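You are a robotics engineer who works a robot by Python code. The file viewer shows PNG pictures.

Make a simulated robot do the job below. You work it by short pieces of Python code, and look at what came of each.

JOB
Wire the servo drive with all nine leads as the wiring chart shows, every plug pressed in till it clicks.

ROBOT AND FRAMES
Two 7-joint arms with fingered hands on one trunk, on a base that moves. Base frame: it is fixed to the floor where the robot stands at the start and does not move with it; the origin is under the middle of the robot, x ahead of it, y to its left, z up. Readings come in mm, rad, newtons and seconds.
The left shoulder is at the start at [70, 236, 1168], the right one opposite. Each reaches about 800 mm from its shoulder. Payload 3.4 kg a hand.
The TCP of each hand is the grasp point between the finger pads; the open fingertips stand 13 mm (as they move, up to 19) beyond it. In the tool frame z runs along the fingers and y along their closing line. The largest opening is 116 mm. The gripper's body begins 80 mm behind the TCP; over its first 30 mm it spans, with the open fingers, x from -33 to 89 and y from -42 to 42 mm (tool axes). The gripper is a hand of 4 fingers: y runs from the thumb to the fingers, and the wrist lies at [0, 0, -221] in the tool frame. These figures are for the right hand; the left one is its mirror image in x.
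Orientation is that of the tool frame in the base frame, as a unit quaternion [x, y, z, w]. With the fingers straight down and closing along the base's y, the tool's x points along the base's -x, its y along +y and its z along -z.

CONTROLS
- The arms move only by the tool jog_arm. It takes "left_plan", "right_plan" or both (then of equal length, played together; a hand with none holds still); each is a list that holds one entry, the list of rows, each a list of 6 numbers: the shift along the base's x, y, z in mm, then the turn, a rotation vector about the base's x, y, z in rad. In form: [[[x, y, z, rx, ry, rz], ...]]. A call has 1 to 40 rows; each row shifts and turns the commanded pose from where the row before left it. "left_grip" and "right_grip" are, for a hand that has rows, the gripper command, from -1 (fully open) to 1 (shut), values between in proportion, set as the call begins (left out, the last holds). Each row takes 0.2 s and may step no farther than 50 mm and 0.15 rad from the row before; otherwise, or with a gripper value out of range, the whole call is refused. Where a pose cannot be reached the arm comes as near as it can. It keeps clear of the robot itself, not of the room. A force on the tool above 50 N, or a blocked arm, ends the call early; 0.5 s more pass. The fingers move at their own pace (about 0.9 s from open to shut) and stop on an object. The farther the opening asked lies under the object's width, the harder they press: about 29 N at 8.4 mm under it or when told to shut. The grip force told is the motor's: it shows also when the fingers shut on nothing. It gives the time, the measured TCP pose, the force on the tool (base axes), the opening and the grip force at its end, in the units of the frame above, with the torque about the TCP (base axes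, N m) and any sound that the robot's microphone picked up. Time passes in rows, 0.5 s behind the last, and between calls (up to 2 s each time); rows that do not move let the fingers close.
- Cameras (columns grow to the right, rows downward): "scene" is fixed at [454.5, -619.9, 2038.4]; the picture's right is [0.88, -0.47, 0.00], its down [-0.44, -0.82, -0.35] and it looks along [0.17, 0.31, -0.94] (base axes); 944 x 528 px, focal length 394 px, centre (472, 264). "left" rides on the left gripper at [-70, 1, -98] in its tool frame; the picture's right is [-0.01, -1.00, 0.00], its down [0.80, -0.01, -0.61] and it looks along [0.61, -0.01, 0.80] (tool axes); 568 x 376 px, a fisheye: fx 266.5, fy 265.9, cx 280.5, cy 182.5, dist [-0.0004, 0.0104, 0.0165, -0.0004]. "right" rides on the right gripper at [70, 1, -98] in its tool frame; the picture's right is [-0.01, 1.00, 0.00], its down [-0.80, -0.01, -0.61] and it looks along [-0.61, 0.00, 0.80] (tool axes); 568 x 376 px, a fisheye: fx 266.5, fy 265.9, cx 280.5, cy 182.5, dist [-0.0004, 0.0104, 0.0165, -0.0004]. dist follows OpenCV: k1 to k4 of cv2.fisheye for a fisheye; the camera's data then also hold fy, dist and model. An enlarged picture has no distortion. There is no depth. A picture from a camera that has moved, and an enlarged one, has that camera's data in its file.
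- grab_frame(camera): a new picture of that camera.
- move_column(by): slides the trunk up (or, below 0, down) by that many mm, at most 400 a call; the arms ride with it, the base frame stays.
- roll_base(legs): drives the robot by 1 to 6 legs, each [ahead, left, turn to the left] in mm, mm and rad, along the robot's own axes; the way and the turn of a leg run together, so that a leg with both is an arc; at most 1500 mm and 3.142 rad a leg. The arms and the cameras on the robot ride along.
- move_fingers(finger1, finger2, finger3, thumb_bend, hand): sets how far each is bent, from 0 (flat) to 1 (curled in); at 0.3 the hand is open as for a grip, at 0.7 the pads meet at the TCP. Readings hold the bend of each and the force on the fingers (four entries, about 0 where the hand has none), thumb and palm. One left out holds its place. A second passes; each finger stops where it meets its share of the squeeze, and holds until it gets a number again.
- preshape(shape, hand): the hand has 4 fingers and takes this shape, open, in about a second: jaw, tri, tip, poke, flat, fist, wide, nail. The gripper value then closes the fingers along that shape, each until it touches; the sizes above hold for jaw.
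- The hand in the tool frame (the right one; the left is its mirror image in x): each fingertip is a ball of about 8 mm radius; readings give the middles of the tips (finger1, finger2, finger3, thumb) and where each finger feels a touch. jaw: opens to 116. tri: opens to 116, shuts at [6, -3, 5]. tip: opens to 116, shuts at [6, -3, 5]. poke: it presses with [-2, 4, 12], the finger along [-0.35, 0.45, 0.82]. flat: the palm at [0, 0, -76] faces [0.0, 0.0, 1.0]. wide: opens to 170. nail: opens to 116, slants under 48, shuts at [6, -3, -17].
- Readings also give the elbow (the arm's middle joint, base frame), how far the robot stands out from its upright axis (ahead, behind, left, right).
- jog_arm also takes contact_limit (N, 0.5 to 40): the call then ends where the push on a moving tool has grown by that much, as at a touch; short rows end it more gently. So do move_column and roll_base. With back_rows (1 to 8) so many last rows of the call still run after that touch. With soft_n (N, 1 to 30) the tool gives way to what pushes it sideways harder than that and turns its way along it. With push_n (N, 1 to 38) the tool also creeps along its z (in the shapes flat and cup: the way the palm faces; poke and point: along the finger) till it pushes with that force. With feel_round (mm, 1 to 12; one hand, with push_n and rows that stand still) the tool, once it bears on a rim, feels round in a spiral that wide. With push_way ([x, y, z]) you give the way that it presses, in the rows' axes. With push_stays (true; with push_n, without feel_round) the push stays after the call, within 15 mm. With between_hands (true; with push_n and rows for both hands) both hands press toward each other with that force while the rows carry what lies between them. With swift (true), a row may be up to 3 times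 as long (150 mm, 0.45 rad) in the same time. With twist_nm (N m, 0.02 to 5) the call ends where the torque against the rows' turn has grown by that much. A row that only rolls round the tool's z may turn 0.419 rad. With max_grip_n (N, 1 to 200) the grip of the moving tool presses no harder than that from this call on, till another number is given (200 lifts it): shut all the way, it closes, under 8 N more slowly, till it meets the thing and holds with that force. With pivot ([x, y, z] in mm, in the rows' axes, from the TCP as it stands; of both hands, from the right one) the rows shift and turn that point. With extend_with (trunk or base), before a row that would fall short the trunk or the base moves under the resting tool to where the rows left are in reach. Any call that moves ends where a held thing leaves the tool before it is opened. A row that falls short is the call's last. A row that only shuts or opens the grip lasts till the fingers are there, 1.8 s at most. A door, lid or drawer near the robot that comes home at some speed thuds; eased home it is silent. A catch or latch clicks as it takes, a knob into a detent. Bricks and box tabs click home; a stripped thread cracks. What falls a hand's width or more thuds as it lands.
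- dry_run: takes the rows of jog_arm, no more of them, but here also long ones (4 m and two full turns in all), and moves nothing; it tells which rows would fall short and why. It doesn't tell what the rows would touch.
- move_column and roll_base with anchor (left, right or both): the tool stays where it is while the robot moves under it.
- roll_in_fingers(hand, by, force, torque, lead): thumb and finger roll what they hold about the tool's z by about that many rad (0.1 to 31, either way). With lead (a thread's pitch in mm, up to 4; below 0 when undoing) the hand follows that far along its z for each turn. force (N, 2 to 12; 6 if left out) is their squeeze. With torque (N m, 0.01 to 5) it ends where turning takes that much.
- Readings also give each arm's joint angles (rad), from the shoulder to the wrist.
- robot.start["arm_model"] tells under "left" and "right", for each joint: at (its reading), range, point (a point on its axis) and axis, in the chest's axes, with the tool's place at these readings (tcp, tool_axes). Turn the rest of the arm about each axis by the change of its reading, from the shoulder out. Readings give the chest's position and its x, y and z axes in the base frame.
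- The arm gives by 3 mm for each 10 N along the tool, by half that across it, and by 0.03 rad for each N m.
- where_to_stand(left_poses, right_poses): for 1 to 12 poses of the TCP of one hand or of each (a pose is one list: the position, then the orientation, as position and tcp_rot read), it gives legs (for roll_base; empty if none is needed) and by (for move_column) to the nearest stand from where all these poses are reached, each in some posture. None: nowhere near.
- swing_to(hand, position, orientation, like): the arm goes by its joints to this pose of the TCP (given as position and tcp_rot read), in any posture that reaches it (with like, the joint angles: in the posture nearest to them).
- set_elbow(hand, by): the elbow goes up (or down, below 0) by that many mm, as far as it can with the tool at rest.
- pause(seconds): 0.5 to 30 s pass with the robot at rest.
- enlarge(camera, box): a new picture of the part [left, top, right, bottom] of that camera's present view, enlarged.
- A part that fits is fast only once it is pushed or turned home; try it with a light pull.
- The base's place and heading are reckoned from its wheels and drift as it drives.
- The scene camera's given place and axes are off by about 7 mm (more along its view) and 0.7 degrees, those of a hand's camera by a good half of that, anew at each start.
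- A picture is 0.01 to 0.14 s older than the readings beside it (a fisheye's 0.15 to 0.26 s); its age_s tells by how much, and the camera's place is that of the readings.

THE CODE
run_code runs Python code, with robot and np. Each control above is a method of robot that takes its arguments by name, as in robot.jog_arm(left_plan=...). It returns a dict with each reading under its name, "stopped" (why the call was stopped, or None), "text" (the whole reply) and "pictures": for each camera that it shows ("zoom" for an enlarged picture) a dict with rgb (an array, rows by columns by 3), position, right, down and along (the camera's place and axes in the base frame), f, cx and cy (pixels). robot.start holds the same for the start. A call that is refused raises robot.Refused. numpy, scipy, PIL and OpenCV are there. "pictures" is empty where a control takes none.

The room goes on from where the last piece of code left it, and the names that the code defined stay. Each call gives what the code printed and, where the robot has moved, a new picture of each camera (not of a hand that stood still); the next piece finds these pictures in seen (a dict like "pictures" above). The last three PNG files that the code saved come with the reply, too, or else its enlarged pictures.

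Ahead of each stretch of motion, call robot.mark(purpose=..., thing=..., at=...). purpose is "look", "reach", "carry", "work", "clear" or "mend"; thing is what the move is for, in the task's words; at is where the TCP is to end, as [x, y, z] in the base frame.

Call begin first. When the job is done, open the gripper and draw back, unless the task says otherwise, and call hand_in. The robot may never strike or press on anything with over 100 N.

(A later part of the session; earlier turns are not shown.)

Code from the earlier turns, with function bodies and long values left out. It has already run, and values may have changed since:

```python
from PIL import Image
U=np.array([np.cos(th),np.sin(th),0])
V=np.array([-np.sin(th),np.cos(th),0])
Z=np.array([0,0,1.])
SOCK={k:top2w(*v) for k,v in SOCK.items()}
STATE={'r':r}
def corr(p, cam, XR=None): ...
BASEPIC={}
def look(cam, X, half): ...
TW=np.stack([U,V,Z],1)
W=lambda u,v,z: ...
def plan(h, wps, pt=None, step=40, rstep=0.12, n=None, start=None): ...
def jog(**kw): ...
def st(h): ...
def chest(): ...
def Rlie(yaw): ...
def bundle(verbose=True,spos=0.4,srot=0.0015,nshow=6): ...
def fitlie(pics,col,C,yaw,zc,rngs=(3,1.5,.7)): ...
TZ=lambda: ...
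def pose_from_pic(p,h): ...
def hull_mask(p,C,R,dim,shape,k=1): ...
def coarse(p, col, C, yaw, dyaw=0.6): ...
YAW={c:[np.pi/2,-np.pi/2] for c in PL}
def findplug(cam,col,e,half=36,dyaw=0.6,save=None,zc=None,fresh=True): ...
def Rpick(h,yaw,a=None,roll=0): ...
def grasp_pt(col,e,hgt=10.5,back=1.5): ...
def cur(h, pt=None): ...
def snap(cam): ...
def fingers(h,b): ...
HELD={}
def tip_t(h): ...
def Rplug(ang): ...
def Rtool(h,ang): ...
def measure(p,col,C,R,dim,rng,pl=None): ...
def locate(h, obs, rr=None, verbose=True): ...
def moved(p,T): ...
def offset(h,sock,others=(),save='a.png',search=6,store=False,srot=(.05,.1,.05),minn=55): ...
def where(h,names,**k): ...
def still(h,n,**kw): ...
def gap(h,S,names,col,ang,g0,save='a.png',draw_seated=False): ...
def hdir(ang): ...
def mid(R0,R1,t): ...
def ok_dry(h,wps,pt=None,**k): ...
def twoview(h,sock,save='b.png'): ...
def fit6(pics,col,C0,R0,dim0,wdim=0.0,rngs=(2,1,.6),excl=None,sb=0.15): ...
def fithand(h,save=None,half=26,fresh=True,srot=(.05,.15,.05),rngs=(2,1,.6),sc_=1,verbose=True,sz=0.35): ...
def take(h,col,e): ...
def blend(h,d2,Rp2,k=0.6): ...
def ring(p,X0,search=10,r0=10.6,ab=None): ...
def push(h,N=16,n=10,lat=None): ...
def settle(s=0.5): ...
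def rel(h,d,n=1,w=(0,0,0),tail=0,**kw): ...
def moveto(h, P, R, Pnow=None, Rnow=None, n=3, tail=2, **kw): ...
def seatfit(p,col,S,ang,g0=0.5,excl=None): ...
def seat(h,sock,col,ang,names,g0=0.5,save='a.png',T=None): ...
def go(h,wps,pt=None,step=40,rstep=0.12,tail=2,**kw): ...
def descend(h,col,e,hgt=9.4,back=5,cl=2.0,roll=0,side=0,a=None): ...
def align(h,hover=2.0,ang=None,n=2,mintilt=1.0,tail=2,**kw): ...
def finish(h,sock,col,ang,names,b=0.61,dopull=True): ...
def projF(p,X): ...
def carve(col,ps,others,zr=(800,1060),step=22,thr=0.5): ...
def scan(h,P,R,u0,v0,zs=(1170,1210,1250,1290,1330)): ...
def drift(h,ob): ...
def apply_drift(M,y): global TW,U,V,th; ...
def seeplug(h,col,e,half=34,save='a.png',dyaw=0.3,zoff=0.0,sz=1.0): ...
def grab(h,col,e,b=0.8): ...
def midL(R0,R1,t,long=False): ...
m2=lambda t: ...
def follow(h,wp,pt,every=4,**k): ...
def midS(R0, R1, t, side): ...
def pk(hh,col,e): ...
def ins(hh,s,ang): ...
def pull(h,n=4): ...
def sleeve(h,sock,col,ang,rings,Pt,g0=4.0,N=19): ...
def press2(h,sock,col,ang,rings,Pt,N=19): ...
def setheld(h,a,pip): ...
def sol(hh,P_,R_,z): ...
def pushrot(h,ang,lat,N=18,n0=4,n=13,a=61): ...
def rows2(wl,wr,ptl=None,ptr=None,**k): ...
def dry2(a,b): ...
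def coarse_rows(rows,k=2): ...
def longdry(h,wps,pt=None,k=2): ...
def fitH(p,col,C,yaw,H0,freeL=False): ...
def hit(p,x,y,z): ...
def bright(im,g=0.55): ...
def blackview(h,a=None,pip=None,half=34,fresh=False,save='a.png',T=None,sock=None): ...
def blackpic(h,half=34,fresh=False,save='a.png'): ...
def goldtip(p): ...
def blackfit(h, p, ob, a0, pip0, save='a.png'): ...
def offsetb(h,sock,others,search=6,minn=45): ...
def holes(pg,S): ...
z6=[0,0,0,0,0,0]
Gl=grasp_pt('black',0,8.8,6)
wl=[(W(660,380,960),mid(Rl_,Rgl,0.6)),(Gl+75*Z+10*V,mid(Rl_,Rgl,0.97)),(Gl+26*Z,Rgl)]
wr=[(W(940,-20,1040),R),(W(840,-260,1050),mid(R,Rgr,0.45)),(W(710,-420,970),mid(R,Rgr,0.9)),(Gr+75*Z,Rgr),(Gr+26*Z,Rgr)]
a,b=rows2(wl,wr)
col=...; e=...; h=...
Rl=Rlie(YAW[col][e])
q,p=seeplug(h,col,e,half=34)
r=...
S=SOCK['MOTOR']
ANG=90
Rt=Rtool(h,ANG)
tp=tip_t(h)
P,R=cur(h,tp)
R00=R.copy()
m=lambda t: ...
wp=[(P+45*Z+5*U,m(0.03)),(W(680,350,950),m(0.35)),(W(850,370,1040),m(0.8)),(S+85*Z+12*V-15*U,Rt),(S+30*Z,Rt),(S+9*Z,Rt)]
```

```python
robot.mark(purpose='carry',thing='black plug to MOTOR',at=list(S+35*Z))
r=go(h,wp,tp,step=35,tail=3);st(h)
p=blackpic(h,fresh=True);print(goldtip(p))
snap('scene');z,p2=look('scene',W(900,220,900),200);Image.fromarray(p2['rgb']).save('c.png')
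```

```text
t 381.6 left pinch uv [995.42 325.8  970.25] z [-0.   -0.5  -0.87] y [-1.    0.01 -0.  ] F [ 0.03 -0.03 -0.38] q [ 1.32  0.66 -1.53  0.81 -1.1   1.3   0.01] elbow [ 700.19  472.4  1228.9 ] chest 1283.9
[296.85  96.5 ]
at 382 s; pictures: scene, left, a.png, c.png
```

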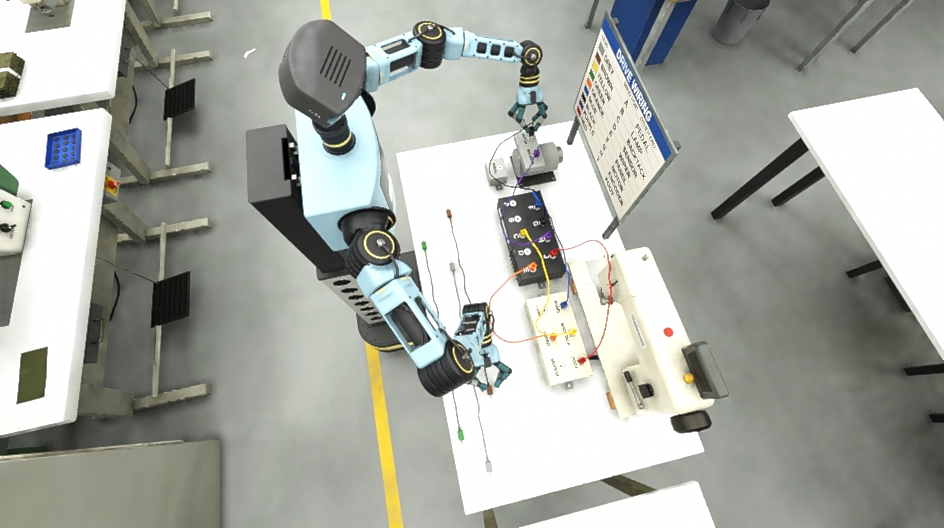

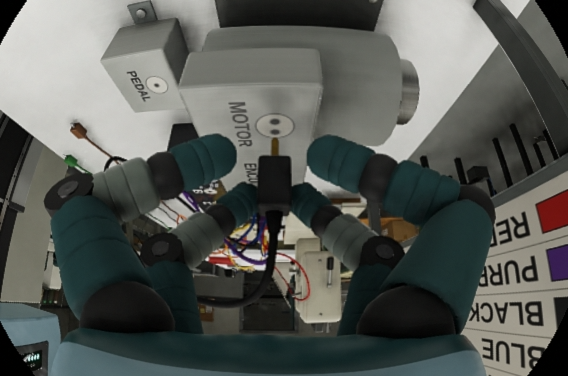

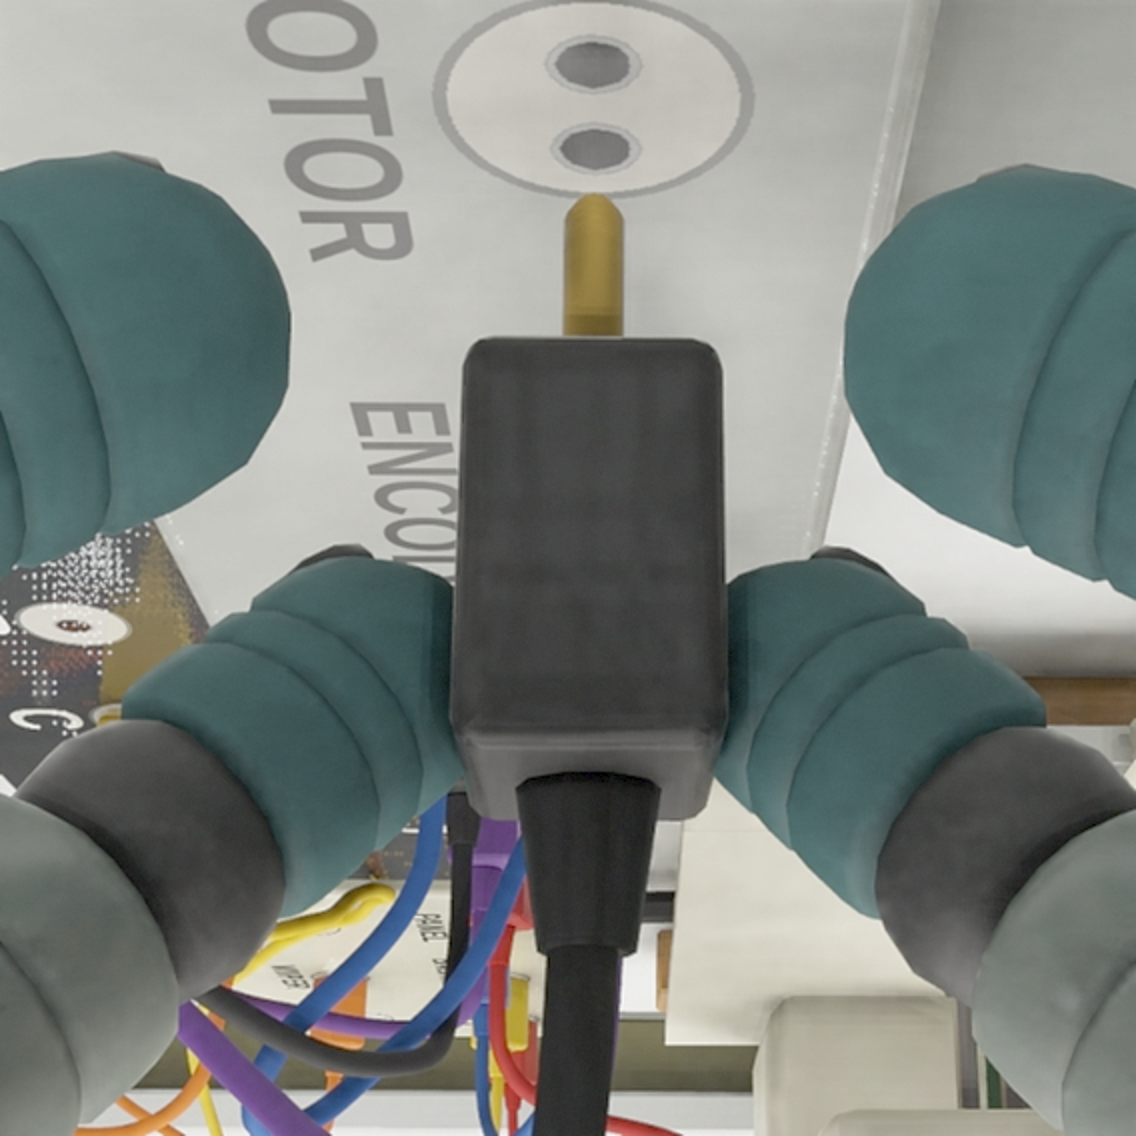

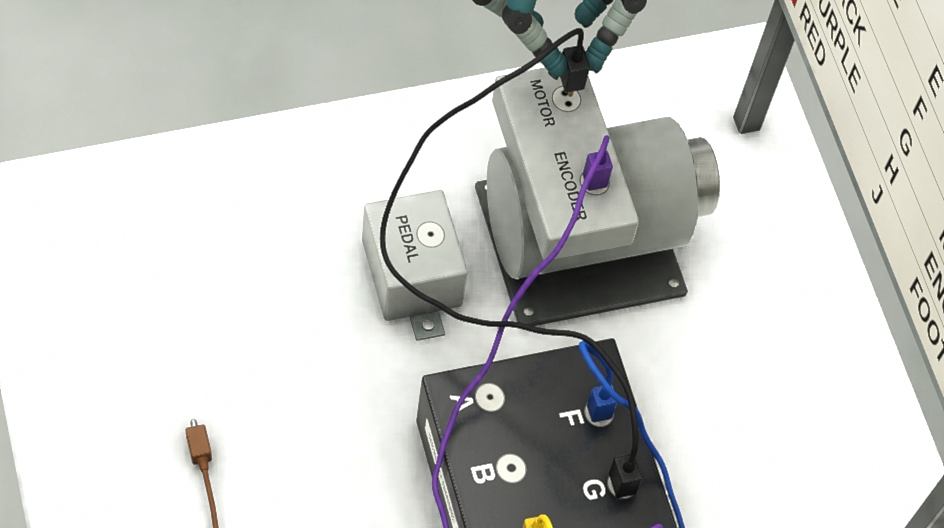

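```python
blackfit(h,p,dict(front=168.8,rear=409.3,sleeve=477.3,pin=np.array([296.8,96.0]),sides=[(230.8,360.8,200),(225.3,363.8,350)]),59,(-6.35,0.65,-0.9))
d=offsetb(h,'MOTOR',['PEDAL','B'])
z,pg=look(h,S,16);holes(moved(pg,HELD[h]['T']),S)
BLACKMAX=90
d2,Rp2=twoview(h,'MOTOR')
```

```text
black fit pip [-6.73  0.65  0.16] a 57.2 sd [0.14 0.21 0.35] [1.3  0.67 0.18] res [-0.   2.  -1.   0.1 -1.4 -0.1 -0.   1.3 -1.3]
left MOTOR d(uv) [-0.98 -2.95] r 10.41 11.45 n 90 sd 0.02
left PEDAL d(uv) [-2.25 -2.  ] r 10.25 11.27 n 90 sd 0.02
left B d(uv) [-2.07 -6.02] r 10.30 11.33 n 61 sd 0.03
locate: pose off by [ 0.97 -0.56 -2.42] [ 0.36  1.26 -1.92] sd [0.09 0.18 0.15] ring r [np.float64(10.613), np.float64(10.598), np.float64(10.626)] res [0.02, 0.02, 0.01]
OFFSET tip-MOTOR uv [ 0.19 -0.39  9.15] tilt deg [-0.34  2.83] plug y [-1.    0.02  0.01] pinch [-0.26 -1.84 42.09]
hole [ 0.05 -5.53] dia 5.03
hole [0.09 4.5 ] dia 5.04
  bias [ 0.1  -0.04]
two views: tip-sock [ 0.12 -0.43  8.99] tilt [0.08 3.39] res 0.028 [39, 53]
at 382 s; pictures: b.png
```

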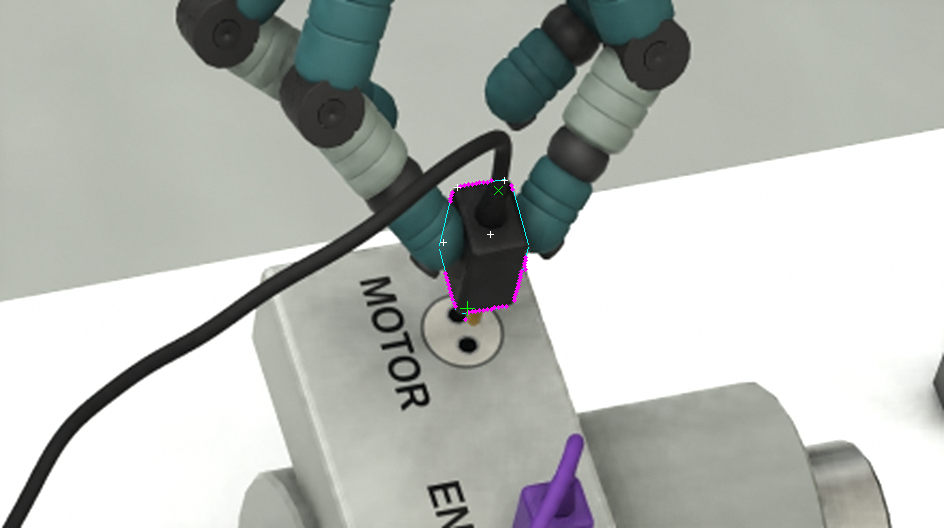

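```python
robot.mark(purpose='work',thing='press the black plug into MOTOR',at=list(S+19*Z))
z0=STATE['r']['left_position'][2]
a1=TW@np.array([-0.15,0.4,0]);a2=TW@np.array([0.2,1.6,0])
rows=[list(np.r_[a1,0,0,0])]+[z6]*4+[list(np.r_[a2/2,0,0,0])]*2+[z6]*3
r=jog(left_plan=rows,push_n=5,push_way=[0,0,-1]);st(h);sunk=z0-r['left_position'][2];print('sunk',sunk,TW.T@np.array(r['left_wrist_force']))
ok=False
if sunk>13:
    ok=push(h,19,8);print(ok)
if ok: Pt,T,g=finish(h,'MOTOR','black',90,['PEDAL','MOTOR'])
else: Pt,T,g=seat(h,'MOTOR','black',90,['PEDAL','MOTOR'],g0=4.0)
```

```text
t 383.9 left pinch uv [996.27 329.16 957.68] z [-0.   -0.5  -0.87] y [-1.    0.01 -0.  ] F [0.38 0.01 1.97] q [ 1.29  0.64 -1.52  0.76 -1.1   1.29 -0.03] elbow [ 699.1   468.47 1220.6 ] chest 1284.1
sunk 12.600000000000023 [-0.95  0.05  3.5 ]
left PEDAL d(uv) [-1.82 -2.31] r 10.22 11.24 n 90 sd 0.02
left MOTOR d(uv) [-0.85 -3.5 ] r 10.36 11.40 n 68 sd 0.02
locate: pose off by [ 0.74  0.52 -1.68] [-0.05  0.89 -0.35] sd [0.19 0.4  0.27] ring r [np.float64(10.606), np.float64(10.614)] res [0.01, 0.05]
pinch rel socket [-1.27 -0.11 27.17]
black seat gap 9.64 lateral [-0.04  0.  ] tilt [ 0.49 -4.91] dir 89 bias 0.01 res 0.037 n 61
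at 384 s; pictures: scene, left, a.png
```

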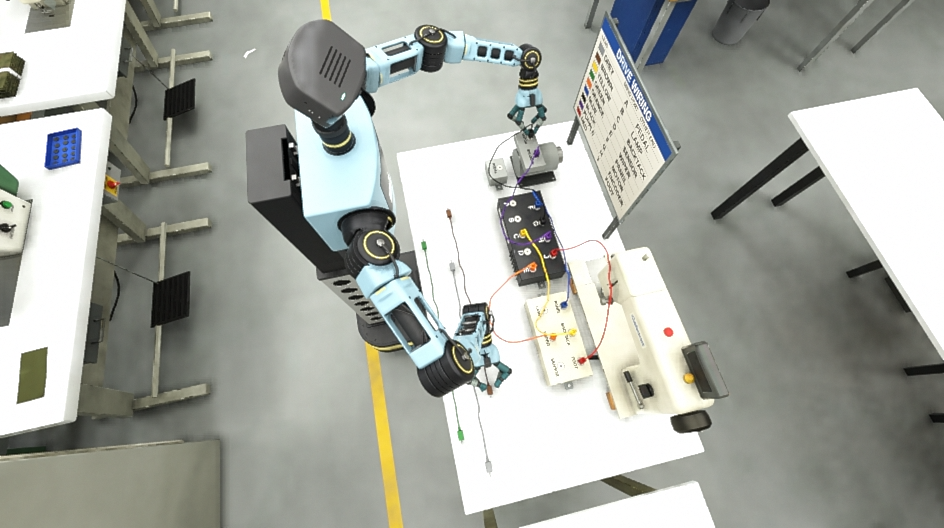

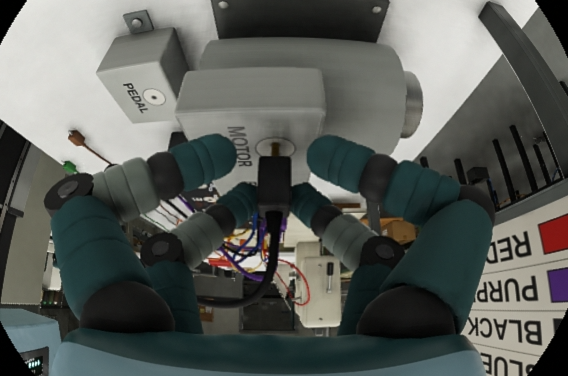

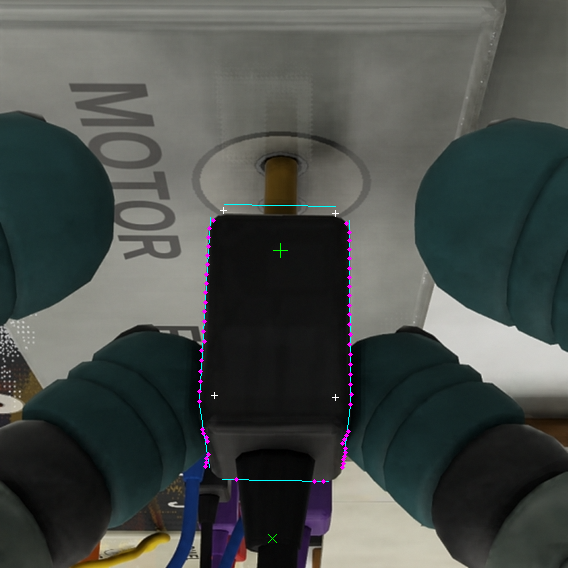

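```python
ok=push(h,19,11,TW@np.array([0.6,0,0]));print(ok)
if ok: Pt,T,g=finish(h,'MOTOR','black',90,['PEDAL','MOTOR'])
else: Pt,T,g=seat(h,'MOTOR','black',90,['PEDAL','MOTOR'],g0=4.0)
```

```text
!! None ['heard: snap']
t 386.6 left pinch uv [996.69 327.23 943.09] z [ 0.   -0.51 -0.86] y [-1.    0.01 -0.01] F [-0.4   0.08 10.21] q [ 1.26  0.59 -1.51  0.68 -1.09  1.29 -0.08] elbow [ 700.3   460.71 1212.2 ] chest 1283.9
[0.1, 12.0, 12.3, 0.0, 0.0, 0.0] [[18.4, 13.0, 2.3], [19.0, -13.2, 3.0]] F end [-0.83  1.12 12.9 ]
True
pull: from 12.9 N, rose 0.2 mean [-0.24, 0.06, 1.55] [0.1, 9.2, 9.7, 0.0, 0.0, 0.0]
t 388.8 None ff [0.0, 0.0, 0.0, 0.1, 0.1, 0.0] tips [[19.2, 21.4, 3.8], [19.7, -21.8, 4.0]] touch None grip 0.1 F [0.09 0.11 0.45]
left PEDAL d(uv) [-3.46 -4.38] r 10.29 11.32 n 90 sd 0.02
locate: pose off by [ 1.3   1.19 -2.55] [ 0.16 -0.24 -0.03] sd [0.46 0.47 0.45] ring r [np.float64(10.592)] res [0.0]
pinch rel socket [-0.54 -0.01 12.77]
black seat gap 0.01 lateral [-0.01  0.  ] tilt [ 0.05 -0.33] dir 90 bias 0.12 res 0.012 n 74
at 389 s; pictures: scene, left, a.png
```

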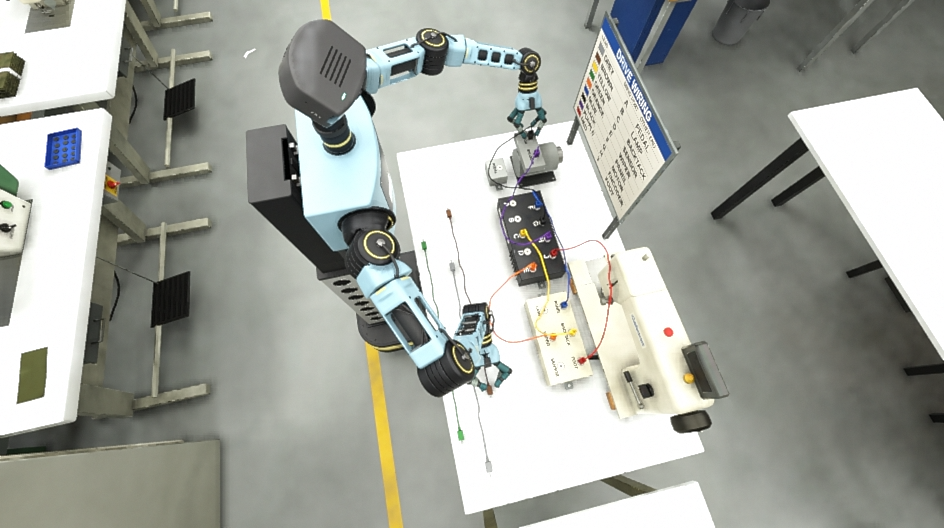

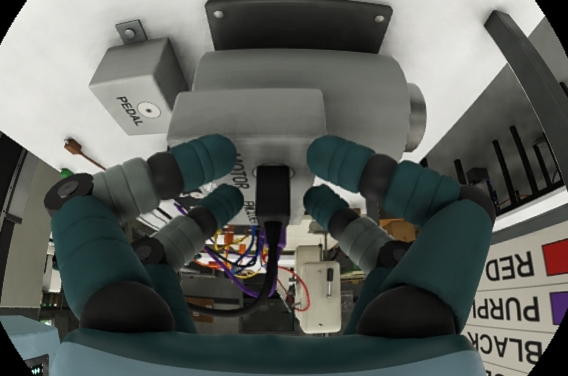

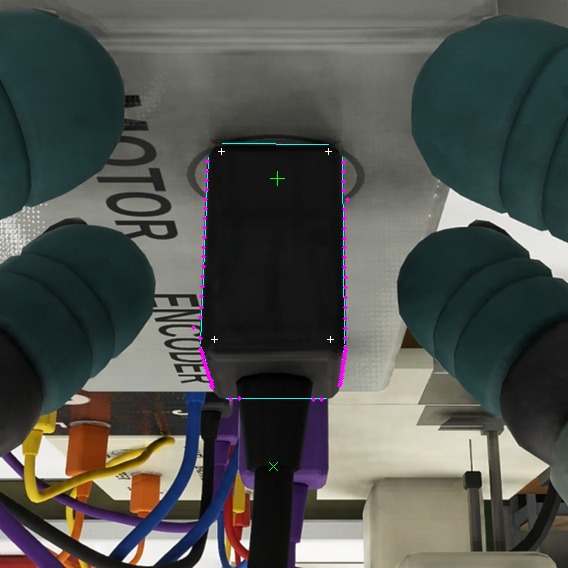

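```python
P,R=cur(h);robot.mark(purpose='clear',thing='black plug',at=list(W(880,560,1060)))
wp=[(P+32*V+45*Z,R),(W(960,430,1050),R),(W(880,560,1060),R)]
if ok_dry(h,wp):r=go(h,wp,tail=1);st(h)
h='right';col,e='brown',1;st(h)
q,p=seeplug(h,col,e,half=40)
snap('scene');z,p2=look('scene',W(860,-200,880),170);Image.fromarray(p2['rgb']).save('c.png')
```

```text
10 rows: every row is in reach
t 392.0 left pinch uv [ 879.92  559.11 1057.86] z [ 0.   -0.5  -0.87] y [-1.    0.01 -0.01] F [-0.02 -1.04 -0.5 ] q [ 1.4   1.2  -1.44  0.9  -1.1   1.66 -0.3 ] elbow [ 596.6   573.21 1264.6 ] chest 1284.1
t 392.0 right pinch uv [ 675.3  -425.2   834.84] z [-0.01 -0.87 -0.5 ] y [-1.    0.01 -0.  ] F [-0.35 -0.61 -0.8 ] q [ 1.07  1.19 -2.15  1.87  0.44 -1.68 -1.87] elbow [ 572.31 -390.75 1211.9 ] chest 1284.1
brown R right uv [ 673.37 -438.42  806.85] yaw -90.1 score 0.86 res 0.05 n 77
  fit [ 673.37 -438.51  806.68] yaw -90.1 bias -0.01 res 0.068 n 77 pinch in plug frame [-10.4    2.53  28.62]
at 392 s; pictures: scene, left, a.png, c.png
```

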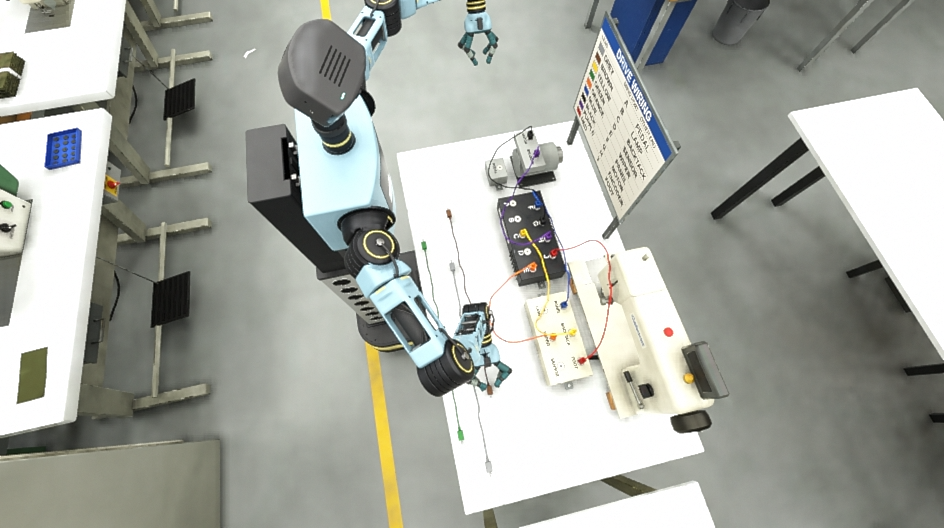

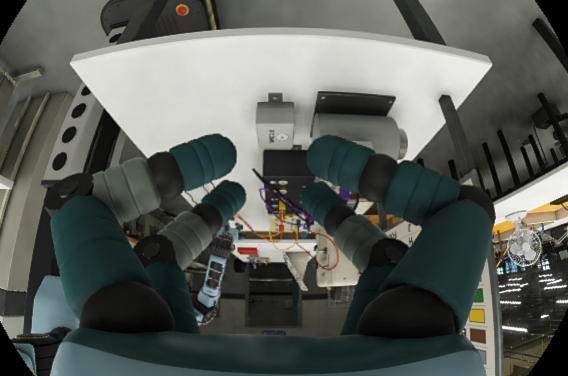

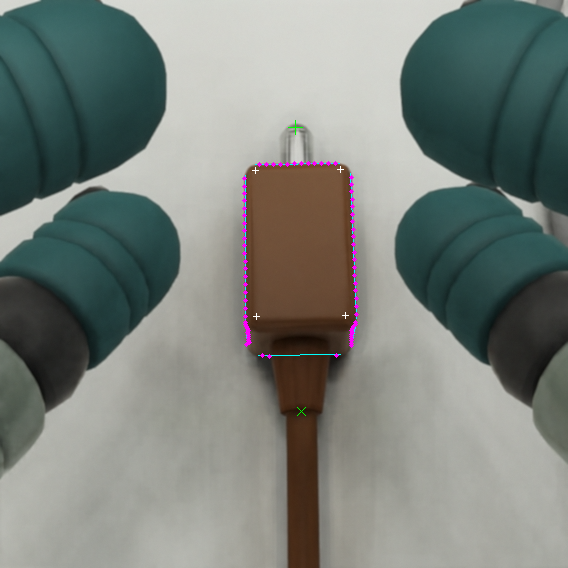

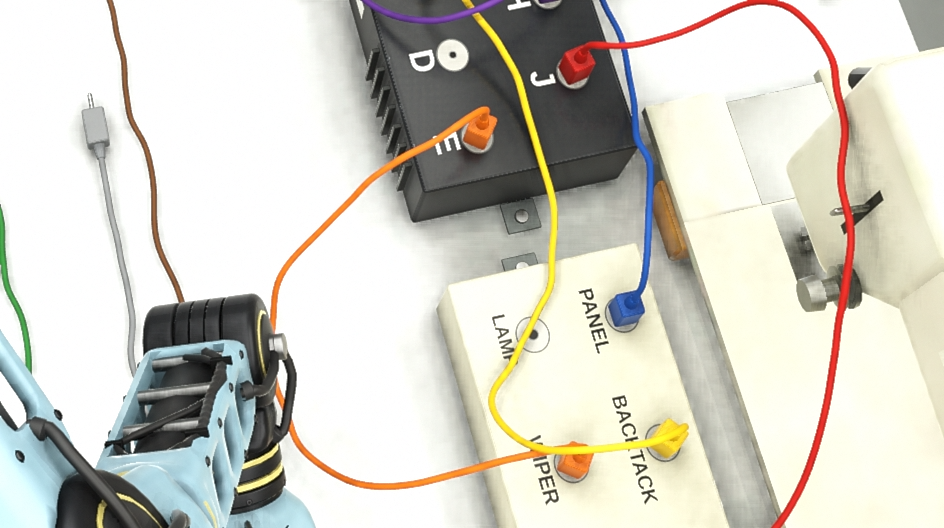

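```python
z,ps=look('scene',W(890,-250,880),75)
snap('left');z,pl_=look('left',W(890,-250,900),130);Image.fromarray(pl_['rgb']).save('b.png')
o=carve('yellow',ps,[pl_,corr(BASEPIC['right'],'right')],zr=(858,990),step=30)
robot.mark(purpose='reach',thing='brown lead, right plug',at=list(grasp_pt(col,e,9,6)))
descend(h,col,e,hgt=10.0,back=5.5)
q,p=seeplug(h,col,e,half=34)
```

```text
(36, 0)  [ 779 -161  932] | |
(511, 0)  [ 929 -171  859] [ 927 -173  866] [ 910 -188  924] [ 908 -191  933] [ 906 -193  940] [ 896 -202  976] | |
(764, 0)  [ 979 -205  928] | |
(12, 26)  [ 772 -165  926] | |
(777, 36)  [ 980 -215  925] | |
(511, 49)  [ 923 -187  865] [ 907 -201  922] [ 905 -204  930] [ 892 -215  975] | |
(795, 67)  [ 984 -223  920] [ 981 -225  926] [ 979 -226  932] | |
(507, 94)  [ 918 -199  863] [ 903 -213  920] [ 900 -215  928] [ 888 -226  973] | |
(506, 142)  [ 914 -213  861] [ 899 -226  916] [ 897 -227  924] [ 885 -238  970] | |
(498, 184)  [ 908 -224  861] [ 894 -236  914] [ 891 -239  927] [ 880 -248  968] | |
(480, 217)  [ 900 -233  862] [ 885 -245  919] [ 881 -249  938] [ 874 -255  964] | |
(464, 250)  [ 893 -241  860] [ 881 -251  910] [ 879 -253  918] [ 873 -257  939] [ 869 -261  958] | |
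(447, 282)  [ 885 -250  864] [ 874 -258  906] [ 872 -260  914] [ 871 -261  920] [ 864 -267  950] | |
(430, 316)  [ 877 -258  865] [ 867 -267  906] [ 865 -268  915] [ 864 -269  920] [ 863 -270  924] [ 859 -273  940] | |
(414, 349)  [ 869 -267  868] [ 860 -274  904] [ 859 -275  909] [ 857 -277  918] [ 855 -279  930] | |
(393, 378)  [ 859 -275  873] [ 852 -281  906] [ 849 -283  918] | |
(375, 410)  [ 850 -284  880] [ 846 -287  900] [ 842 -290  918] | |
(381, 455)  [ 846 -298  890] [ 841 -302  915] | |
(402, 483)  [ 854 -304  870] [ 848 -308  900] [ 845 -310  912] [ 842 -312  925] | |
(768, 505)  [ 949 -334  882] [ 941 -338  908] [ 931 -342  943] | |
(428, 506)  [ 861 -311  862] [ 853 -316  898] [ 850 -318  912] [ 833 -329  989] | |
(459, 527)  [ 869 -318  858] [ 861 -323  895] [ 860 -323  900] [ 857 -325  910] [ 854 -327  925] [ 839 -336  989] | |
(512, 527)  [ 876 -326  891] [ 874 -327  899] [ 872 -328  908] [ 864 -333  942] | |
(566, 527)  [ 886 -331  909] [ 882 -333  922] [ 875 -337  952] | |
(618, 527)  [ 903 -332  894] [ 901 -334  904] [ 887 -341  956] | |
(673, 527)  [ 918 -336  896] [ 915 -337  905] [ 901 -344  956] | |
t 394.4 right pinch uv [ 671.99 -430.88  807.14] z [-0.01 -0.87 -0.5 ] y [-1.    0.01 -0.  ] F [0.46 0.23 0.5 ] q [ 1.01  1.13 -2.16  1.76  0.44 -1.62 -1.83] elbow [ 578.36 -379.95 1198.7 ] chest 1284.1
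[0.1, 0.0, 0.0, 0.0, 0.1, 0.1] None
brown R right uv [ 673.44 -437.02  806.85] yaw -90.0 score 0.87 res 0.03 n 78
  fit [ 673.43 -437.36  806.16] yaw -90.0 bias -0.03 res 0.082 n 77 pinch in plug frame [-6.08 -0.38  1.1 ]
at 394 s; pictures: scene, right, b.png, a.png
```

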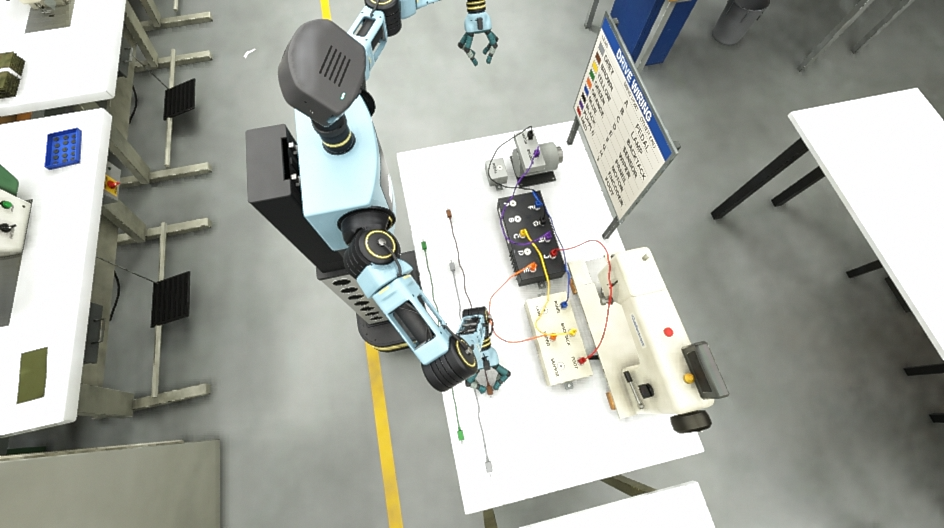

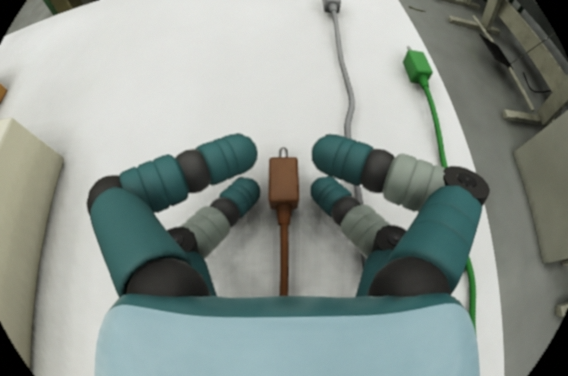

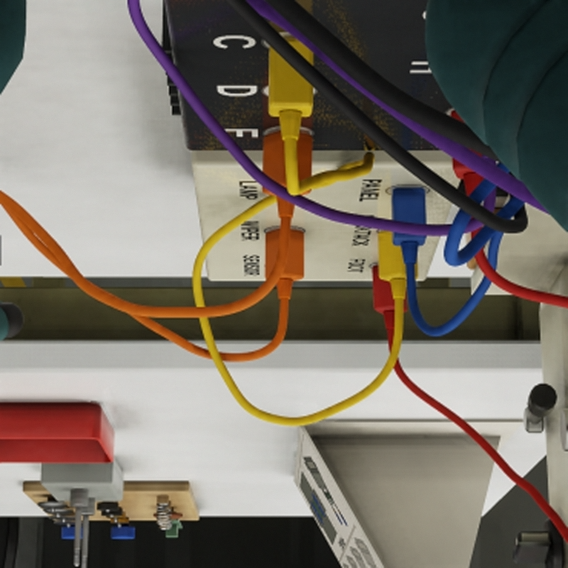

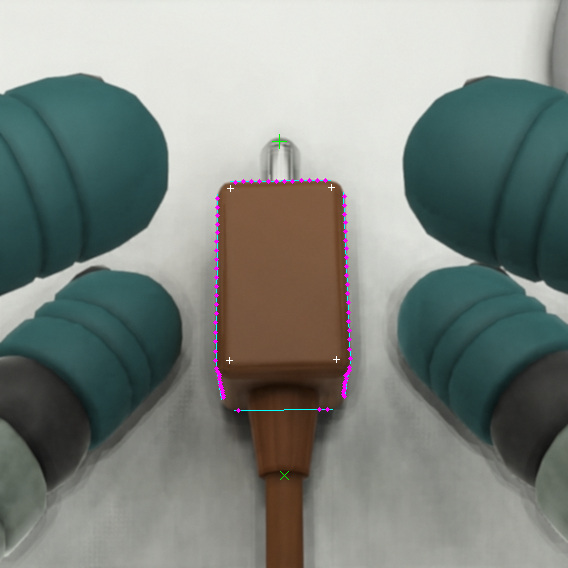

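```python
rel(h,0.6*Z,1)
grab(h,col,e)
S=SOCK['LAMP'];ANG=190;Rt=Rtool(h,ANG);tp=tip_t(h);P,R=cur(h,tp);R00=R.copy();m=lambda t:mid(R00,Rt,t)
S0=S+15*U-12*V
wp=[(P+45*Z,m(0.02)),(W(720,-430,950),m(0.3)),(W(820,-350,1010),m(0.7)),(S0+110*Z-10*U,m(0.97)),(S0+35*Z,Rt),(S0+9*Z,Rt)]
ok_dry(h,wp+[(S-18*U+17*V+1*Z,Rt),(S-10*Z,Rt)],tp,step=36)
```

```text
t 395.5 None ff [0.0, 9.0, 8.9, 0.1, 0.0, 0.0] tips [[-18.7, 14.4, 2.5], [-19.5, -12.2, 2.8]] touch [None, [-18.5, 8.5, 2.7], [-19.0, -7.5, 2.6], None] grip 8.8 F [-0.04 -0.11  0.35]
brown R right uv [ 672.32 -434.79  806.85] yaw -89.7 score 0.88 res 0.06 n 67
  fit [ 672.33 -434.44  807.64] yaw -89.7 bias -0.02 res 0.043 n 67 pinch in plug frame [-2.83  0.74 -0.48]
in hand brown shift [ 0.   -0.16 -0.17] turn deg [-1.37 -0.5   0.07] bias 0.01 res 0.021 n 33 | pinch in plug [-5.07 -0.18  0.54] a 59.4
24 rows: every row is in reach
at 396 s; pictures: scene, b.png
```

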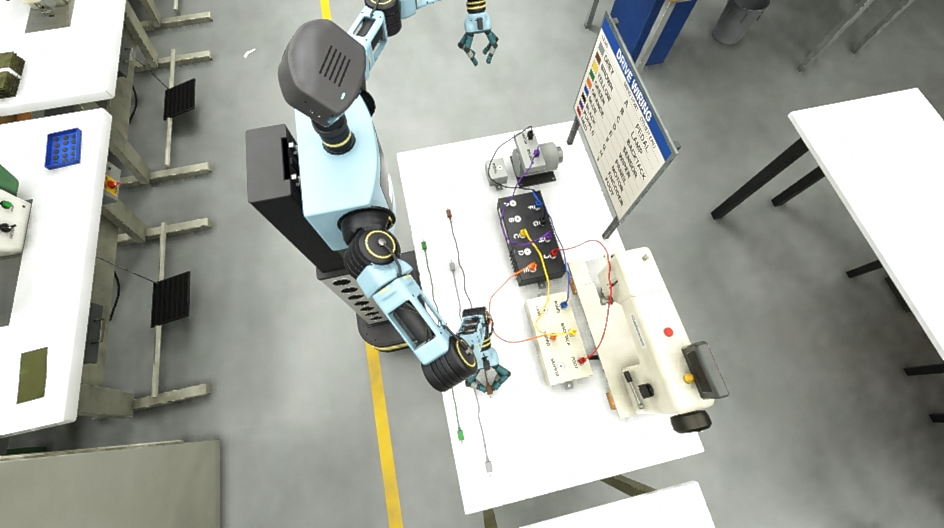

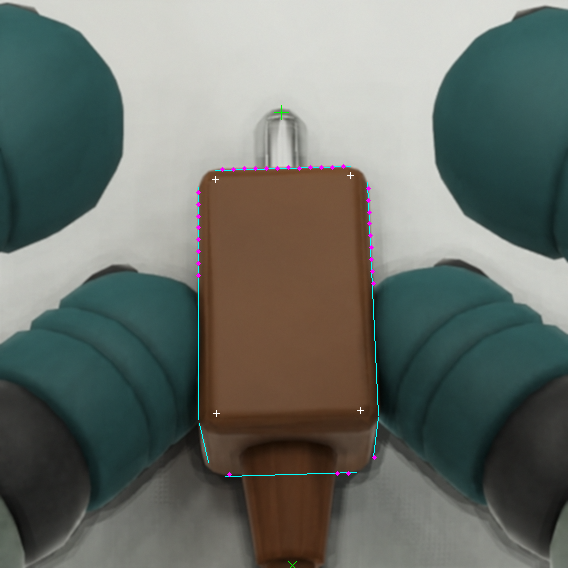

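```python
wp=[(P+45*Z+6*V,m(0.02)),(W(725,-400,950),m(0.3)),(W(825,-315,1000),m(0.7)),(S0+105*Z-8*U,m(0.97)),(S0+35*Z,Rt),(S0+9*Z,Rt)]
if ok_dry(h,wp+[(S-10*Z,Rt)],tp,step=36):
    robot.mark(purpose='carry',thing='brown plug to LAMP',at=list(S+35*Z))
    r=go(h,wp,tp,step=36,tail=3);st(h)
    d=offset(h,'LAMP',['SENSOR'],minn=40,srot=(.05,.12,.05))
    snap('scene');z,p2=look('scene',W(800,-100,880),280);Image.fromarray(p2['rgb']).save('c.png')
```

```text
23 rows: every row is in reach
t 400.6 right pinch uv [ 907.22 -261.52  895.72] z [ 0.5   0.08 -0.86] y [-0.15  0.99  0.01] F [0.19 0.23 0.07] q [ 1.23  1.34 -1.84  1.85  0.89 -0.57 -0.82] elbow [ 554.63 -401.84 1247.  ] chest 1285.4
right LAMP d(uv) [-3.96 -0.58] r 9.89 10.88 n 71 sd 0.02
right SENSOR d(uv) [-3.58  2.54] r 9.94 10.94 n 88 sd 0.03
locate: pose off by [ 1.66 -0.2   1.71] [ 1.26 -0.03 -0.35] sd [0.19 0.08 0.14] ring r [np.float64(10.588), np.float64(10.615)] res [0.01, 0.01]
in hand brown shift [0.08 0.09 0.08] turn deg [-3.12 -7.22 -1.03] bias 0.04 res 0.070 n 47 | pinch in plug [-5.16 -0.27  0.47] a 52.2
OFFSET tip-LAMP uv [ 14.8  -13.4   11.42] tilt deg [-7.58 -0.61] plug z dir -167.0
at 401 s; pictures: scene, right, a.png, c.png
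```

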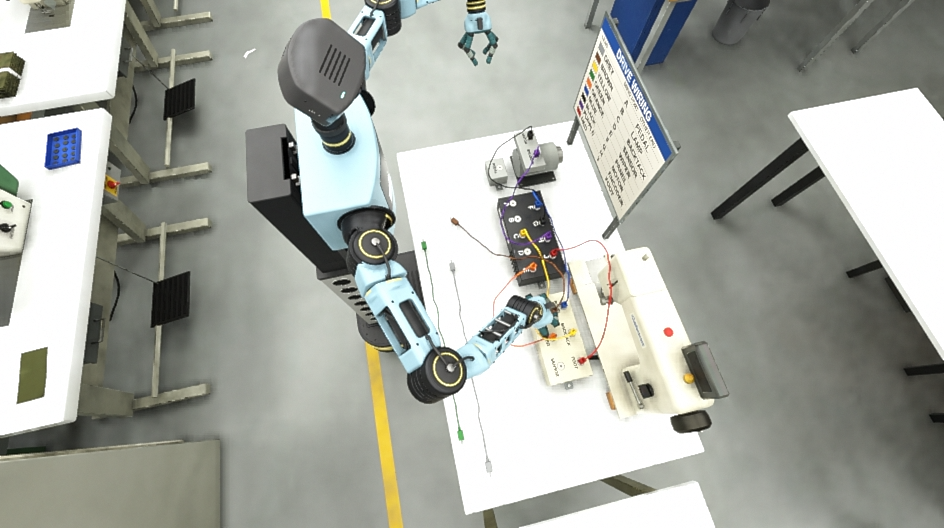

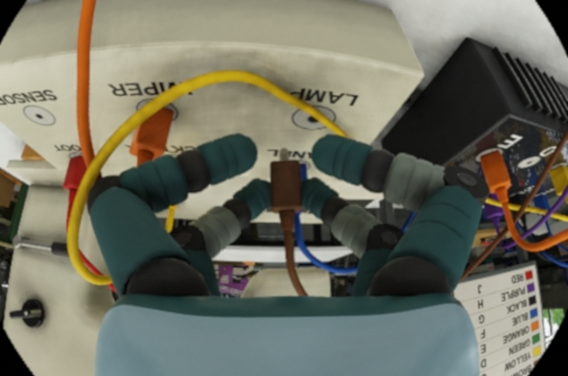

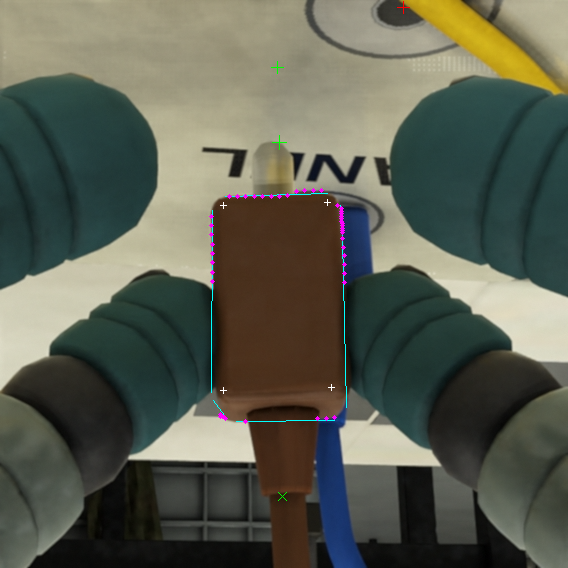

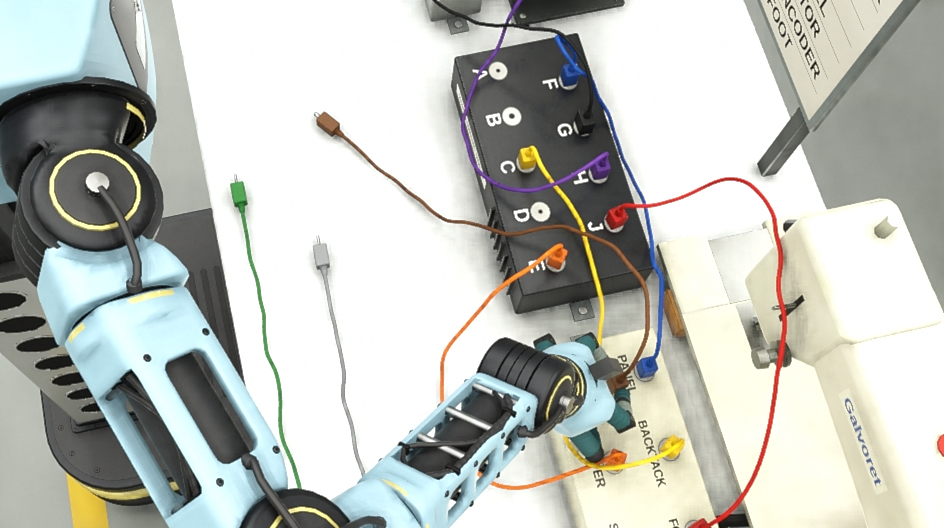

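```python
robot.mark(purpose='work',thing='sweep the yellow lead off LAMP',at=list(S+30*Z))
P,R=cur(h,tip_t(h));O=P-d
wp=[(O+13*U-12*V+1.6*Z,R),(O+1.4*Z,R),(O-21*U+18*V+1.4*Z,R)]
rows=plan(h,wp,tip_t(h),step=11)+[z6]+[list(np.r_[(21*U-18*V+2.6*Z)/3,0,0,0])]*3+[z6]*3
r=jog(right_plan=rows);st(h)
d=offset(h,'LAMP',['SENSOR'],minn=40,srot=(.05,.12,.05))
```

```text
t 403.5 right pinch uv [ 892.47 -247.5   888.12] z [ 0.5   0.08 -0.86] y [-0.15  0.99  0.01] F [ 0.23 -0.15  0.  ] q [ 1.17  1.35 -1.82  1.91  0.77 -0.58 -0.71] elbow [ 547.7  -405.31 1243.8 ] chest 1285.4
right LAMP d(uv) [-2.37 -0.34] r 10.05 11.05 n 82 sd 0.02
right SENSOR d(uv) [-2.42  0.66] r 10.01 11.01 n 61 sd 0.03
locate: pose off by [1.67 0.22 0.41] [-0.19 -0.03  0.03] sd [0.25 0.08 0.15] ring r [np.float64(10.595), np.float64(10.561)] res [0.0, 0.01]
in hand brown shift [0.12 0.03 0.03] turn deg [-0.1   0.61  0.27] bias -0.01 res 0.027 n 44 | pinch in plug [-5.19 -0.22  0.51] a 52.8
OFFSET tip-LAMP uv [-1.49 -0.02  3.34] tilt deg [-6.96 -0.71] plug z dir -166.9
at 404 s; pictures: scene, right, a.png
```

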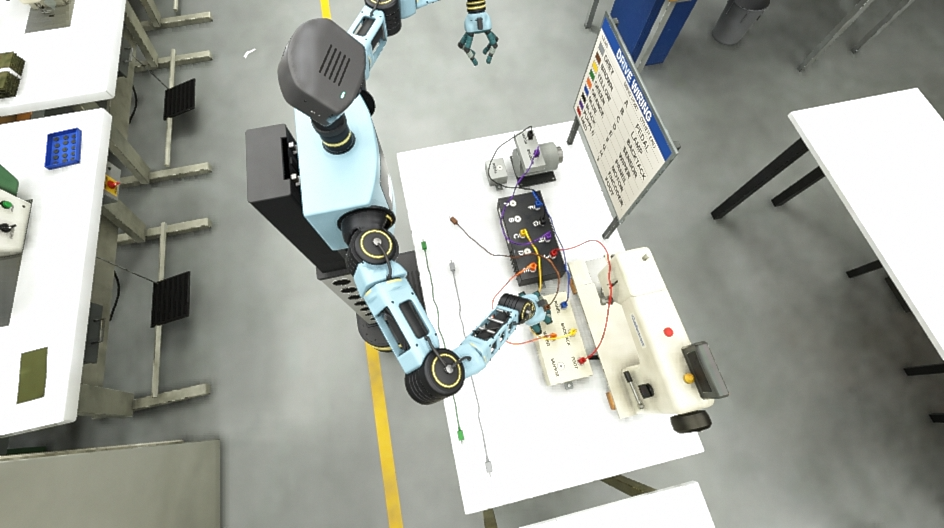

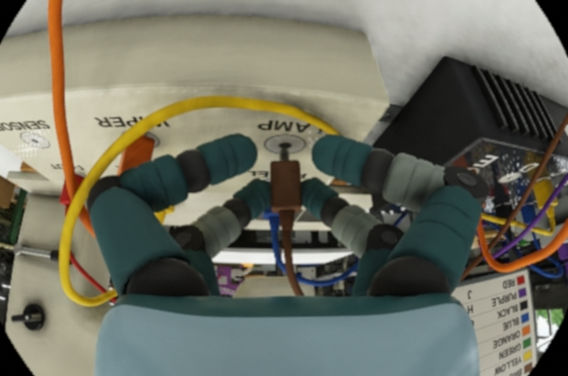

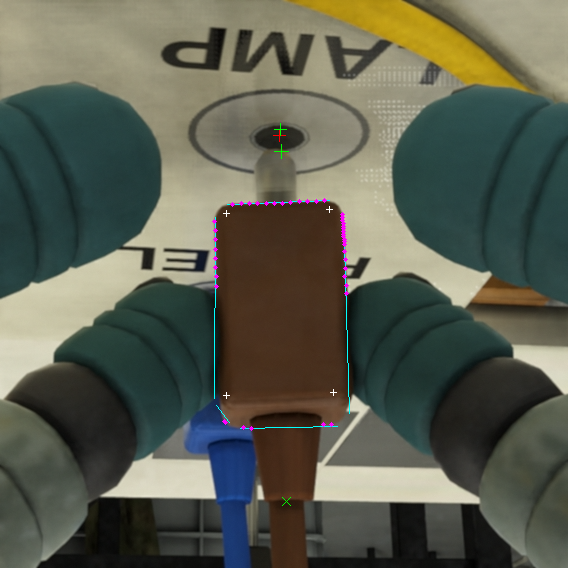

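```python
def setin(h,a1,a2,N=4.5,n0=3):
    z0=STATE['r'][h+'_position'][2];z6=[0,0,0,0,0,0]
    k=max(1,int(np.ceil(np.linalg.norm(a2)/2)))
    rows=[list(np.r_[TW@np.r_[a1,0],0,0,0])]+[z6]*n0+[list(np.r_[TW@np.r_[a2,0]/k,0,0,0])]*k+[z6]*2
    r=jog(**{h+'_plan':rows},push_n=N,push_way=[0,0,-1]);st(h);s=z0-r[h+'_position'][2];print('sunk %.1f'%s,TW.T@np.array(r[h+'_wrist_force']));return s
robot.mark(purpose='work',thing='press the brown plug into LAMP',at=list(S+19*Z))
s=setin(h,[1.1,0.8],[-3.2,-0.4]);ok=False
if s>5.5:ok=push(h,19,7);print(ok)
if ok: Pt,T,g=finish(h,'LAMP','brown',ANG,['SENSOR','LAMP'])
else: Pt,T,g=seat(h,'LAMP','brown',ANG,['SENSOR','LAMP'],g0=4.0)
```

```text
t 405.3 right pinch uv [ 889.92 -246.99  881.67] z [ 0.5   0.08 -0.86] y [-0.15  0.99  0.01] F [0.74 0.63 2.36] q [ 1.15  1.35 -1.82  1.91  0.74 -0.57 -0.69] elbow [ 546.96 -403.75 1244.4 ] chest 1285.4
sunk 6.5 [1.72 0.16 3.9 ]
!! None ['heard: snap']
t 407.3 right pinch uv [ 890.03 -248.06  870.02] z [ 0.5   0.08 -0.86] y [-0.15  0.99  0.01] F [0.77 0.09 6.57] q [ 1.12  1.32 -1.83  1.87  0.71 -0.55 -0.66] elbow [ 553.03 -403.22 1237.5 ] chest 1285.4
[0.0, 7.6, 7.2, 0.0, 4.7, 0.0] [[-18.9, 10.9, 1.9], [-19.2, -10.5, 1.5]] F end [ 1.12 -1.04  2.6 ]
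True
pull: from 2.6 N, rose 0.0 mean [0.78, 0.57, -0.82] [0.0, 7.5, 6.5, 0.0, 2.1, 0.0]
t 409.6 None ff [0.0, 0.0, 0.0, 0.0, 0.4, 0.0] tips [[-18.2, 21.5, 2.5], [-18.7, -21.9, 1.3]] touch [None, None, None, [23.7, -16.6, -9.1]] grip 0.4 F [ 0.37  0.56 -0.16]
right SENSOR d(uv) [-0.92 -0.14] r 10.07 11.08 n 73 sd 0.03
right LAMP d(uv) [-1.65 -0.54] r 10.05 11.05 n 61 sd 0.03
locate: pose off by [0.79 0.41 0.34] [ 1.29  0.   -0.67] sd [0.29 0.15 0.18] ring r [np.float64(10.586), np.float64(10.608)] res [0.01, 0.05]
pinch rel socket [ 0.3  -1.36 10.71]
brown seat gap 0.29 lateral [0.   0.01] tilt [-1.03  0.06] dir -172 bias 0.09 res 0.030 n 77
at 410 s; pictures: scene, right, a.png
```

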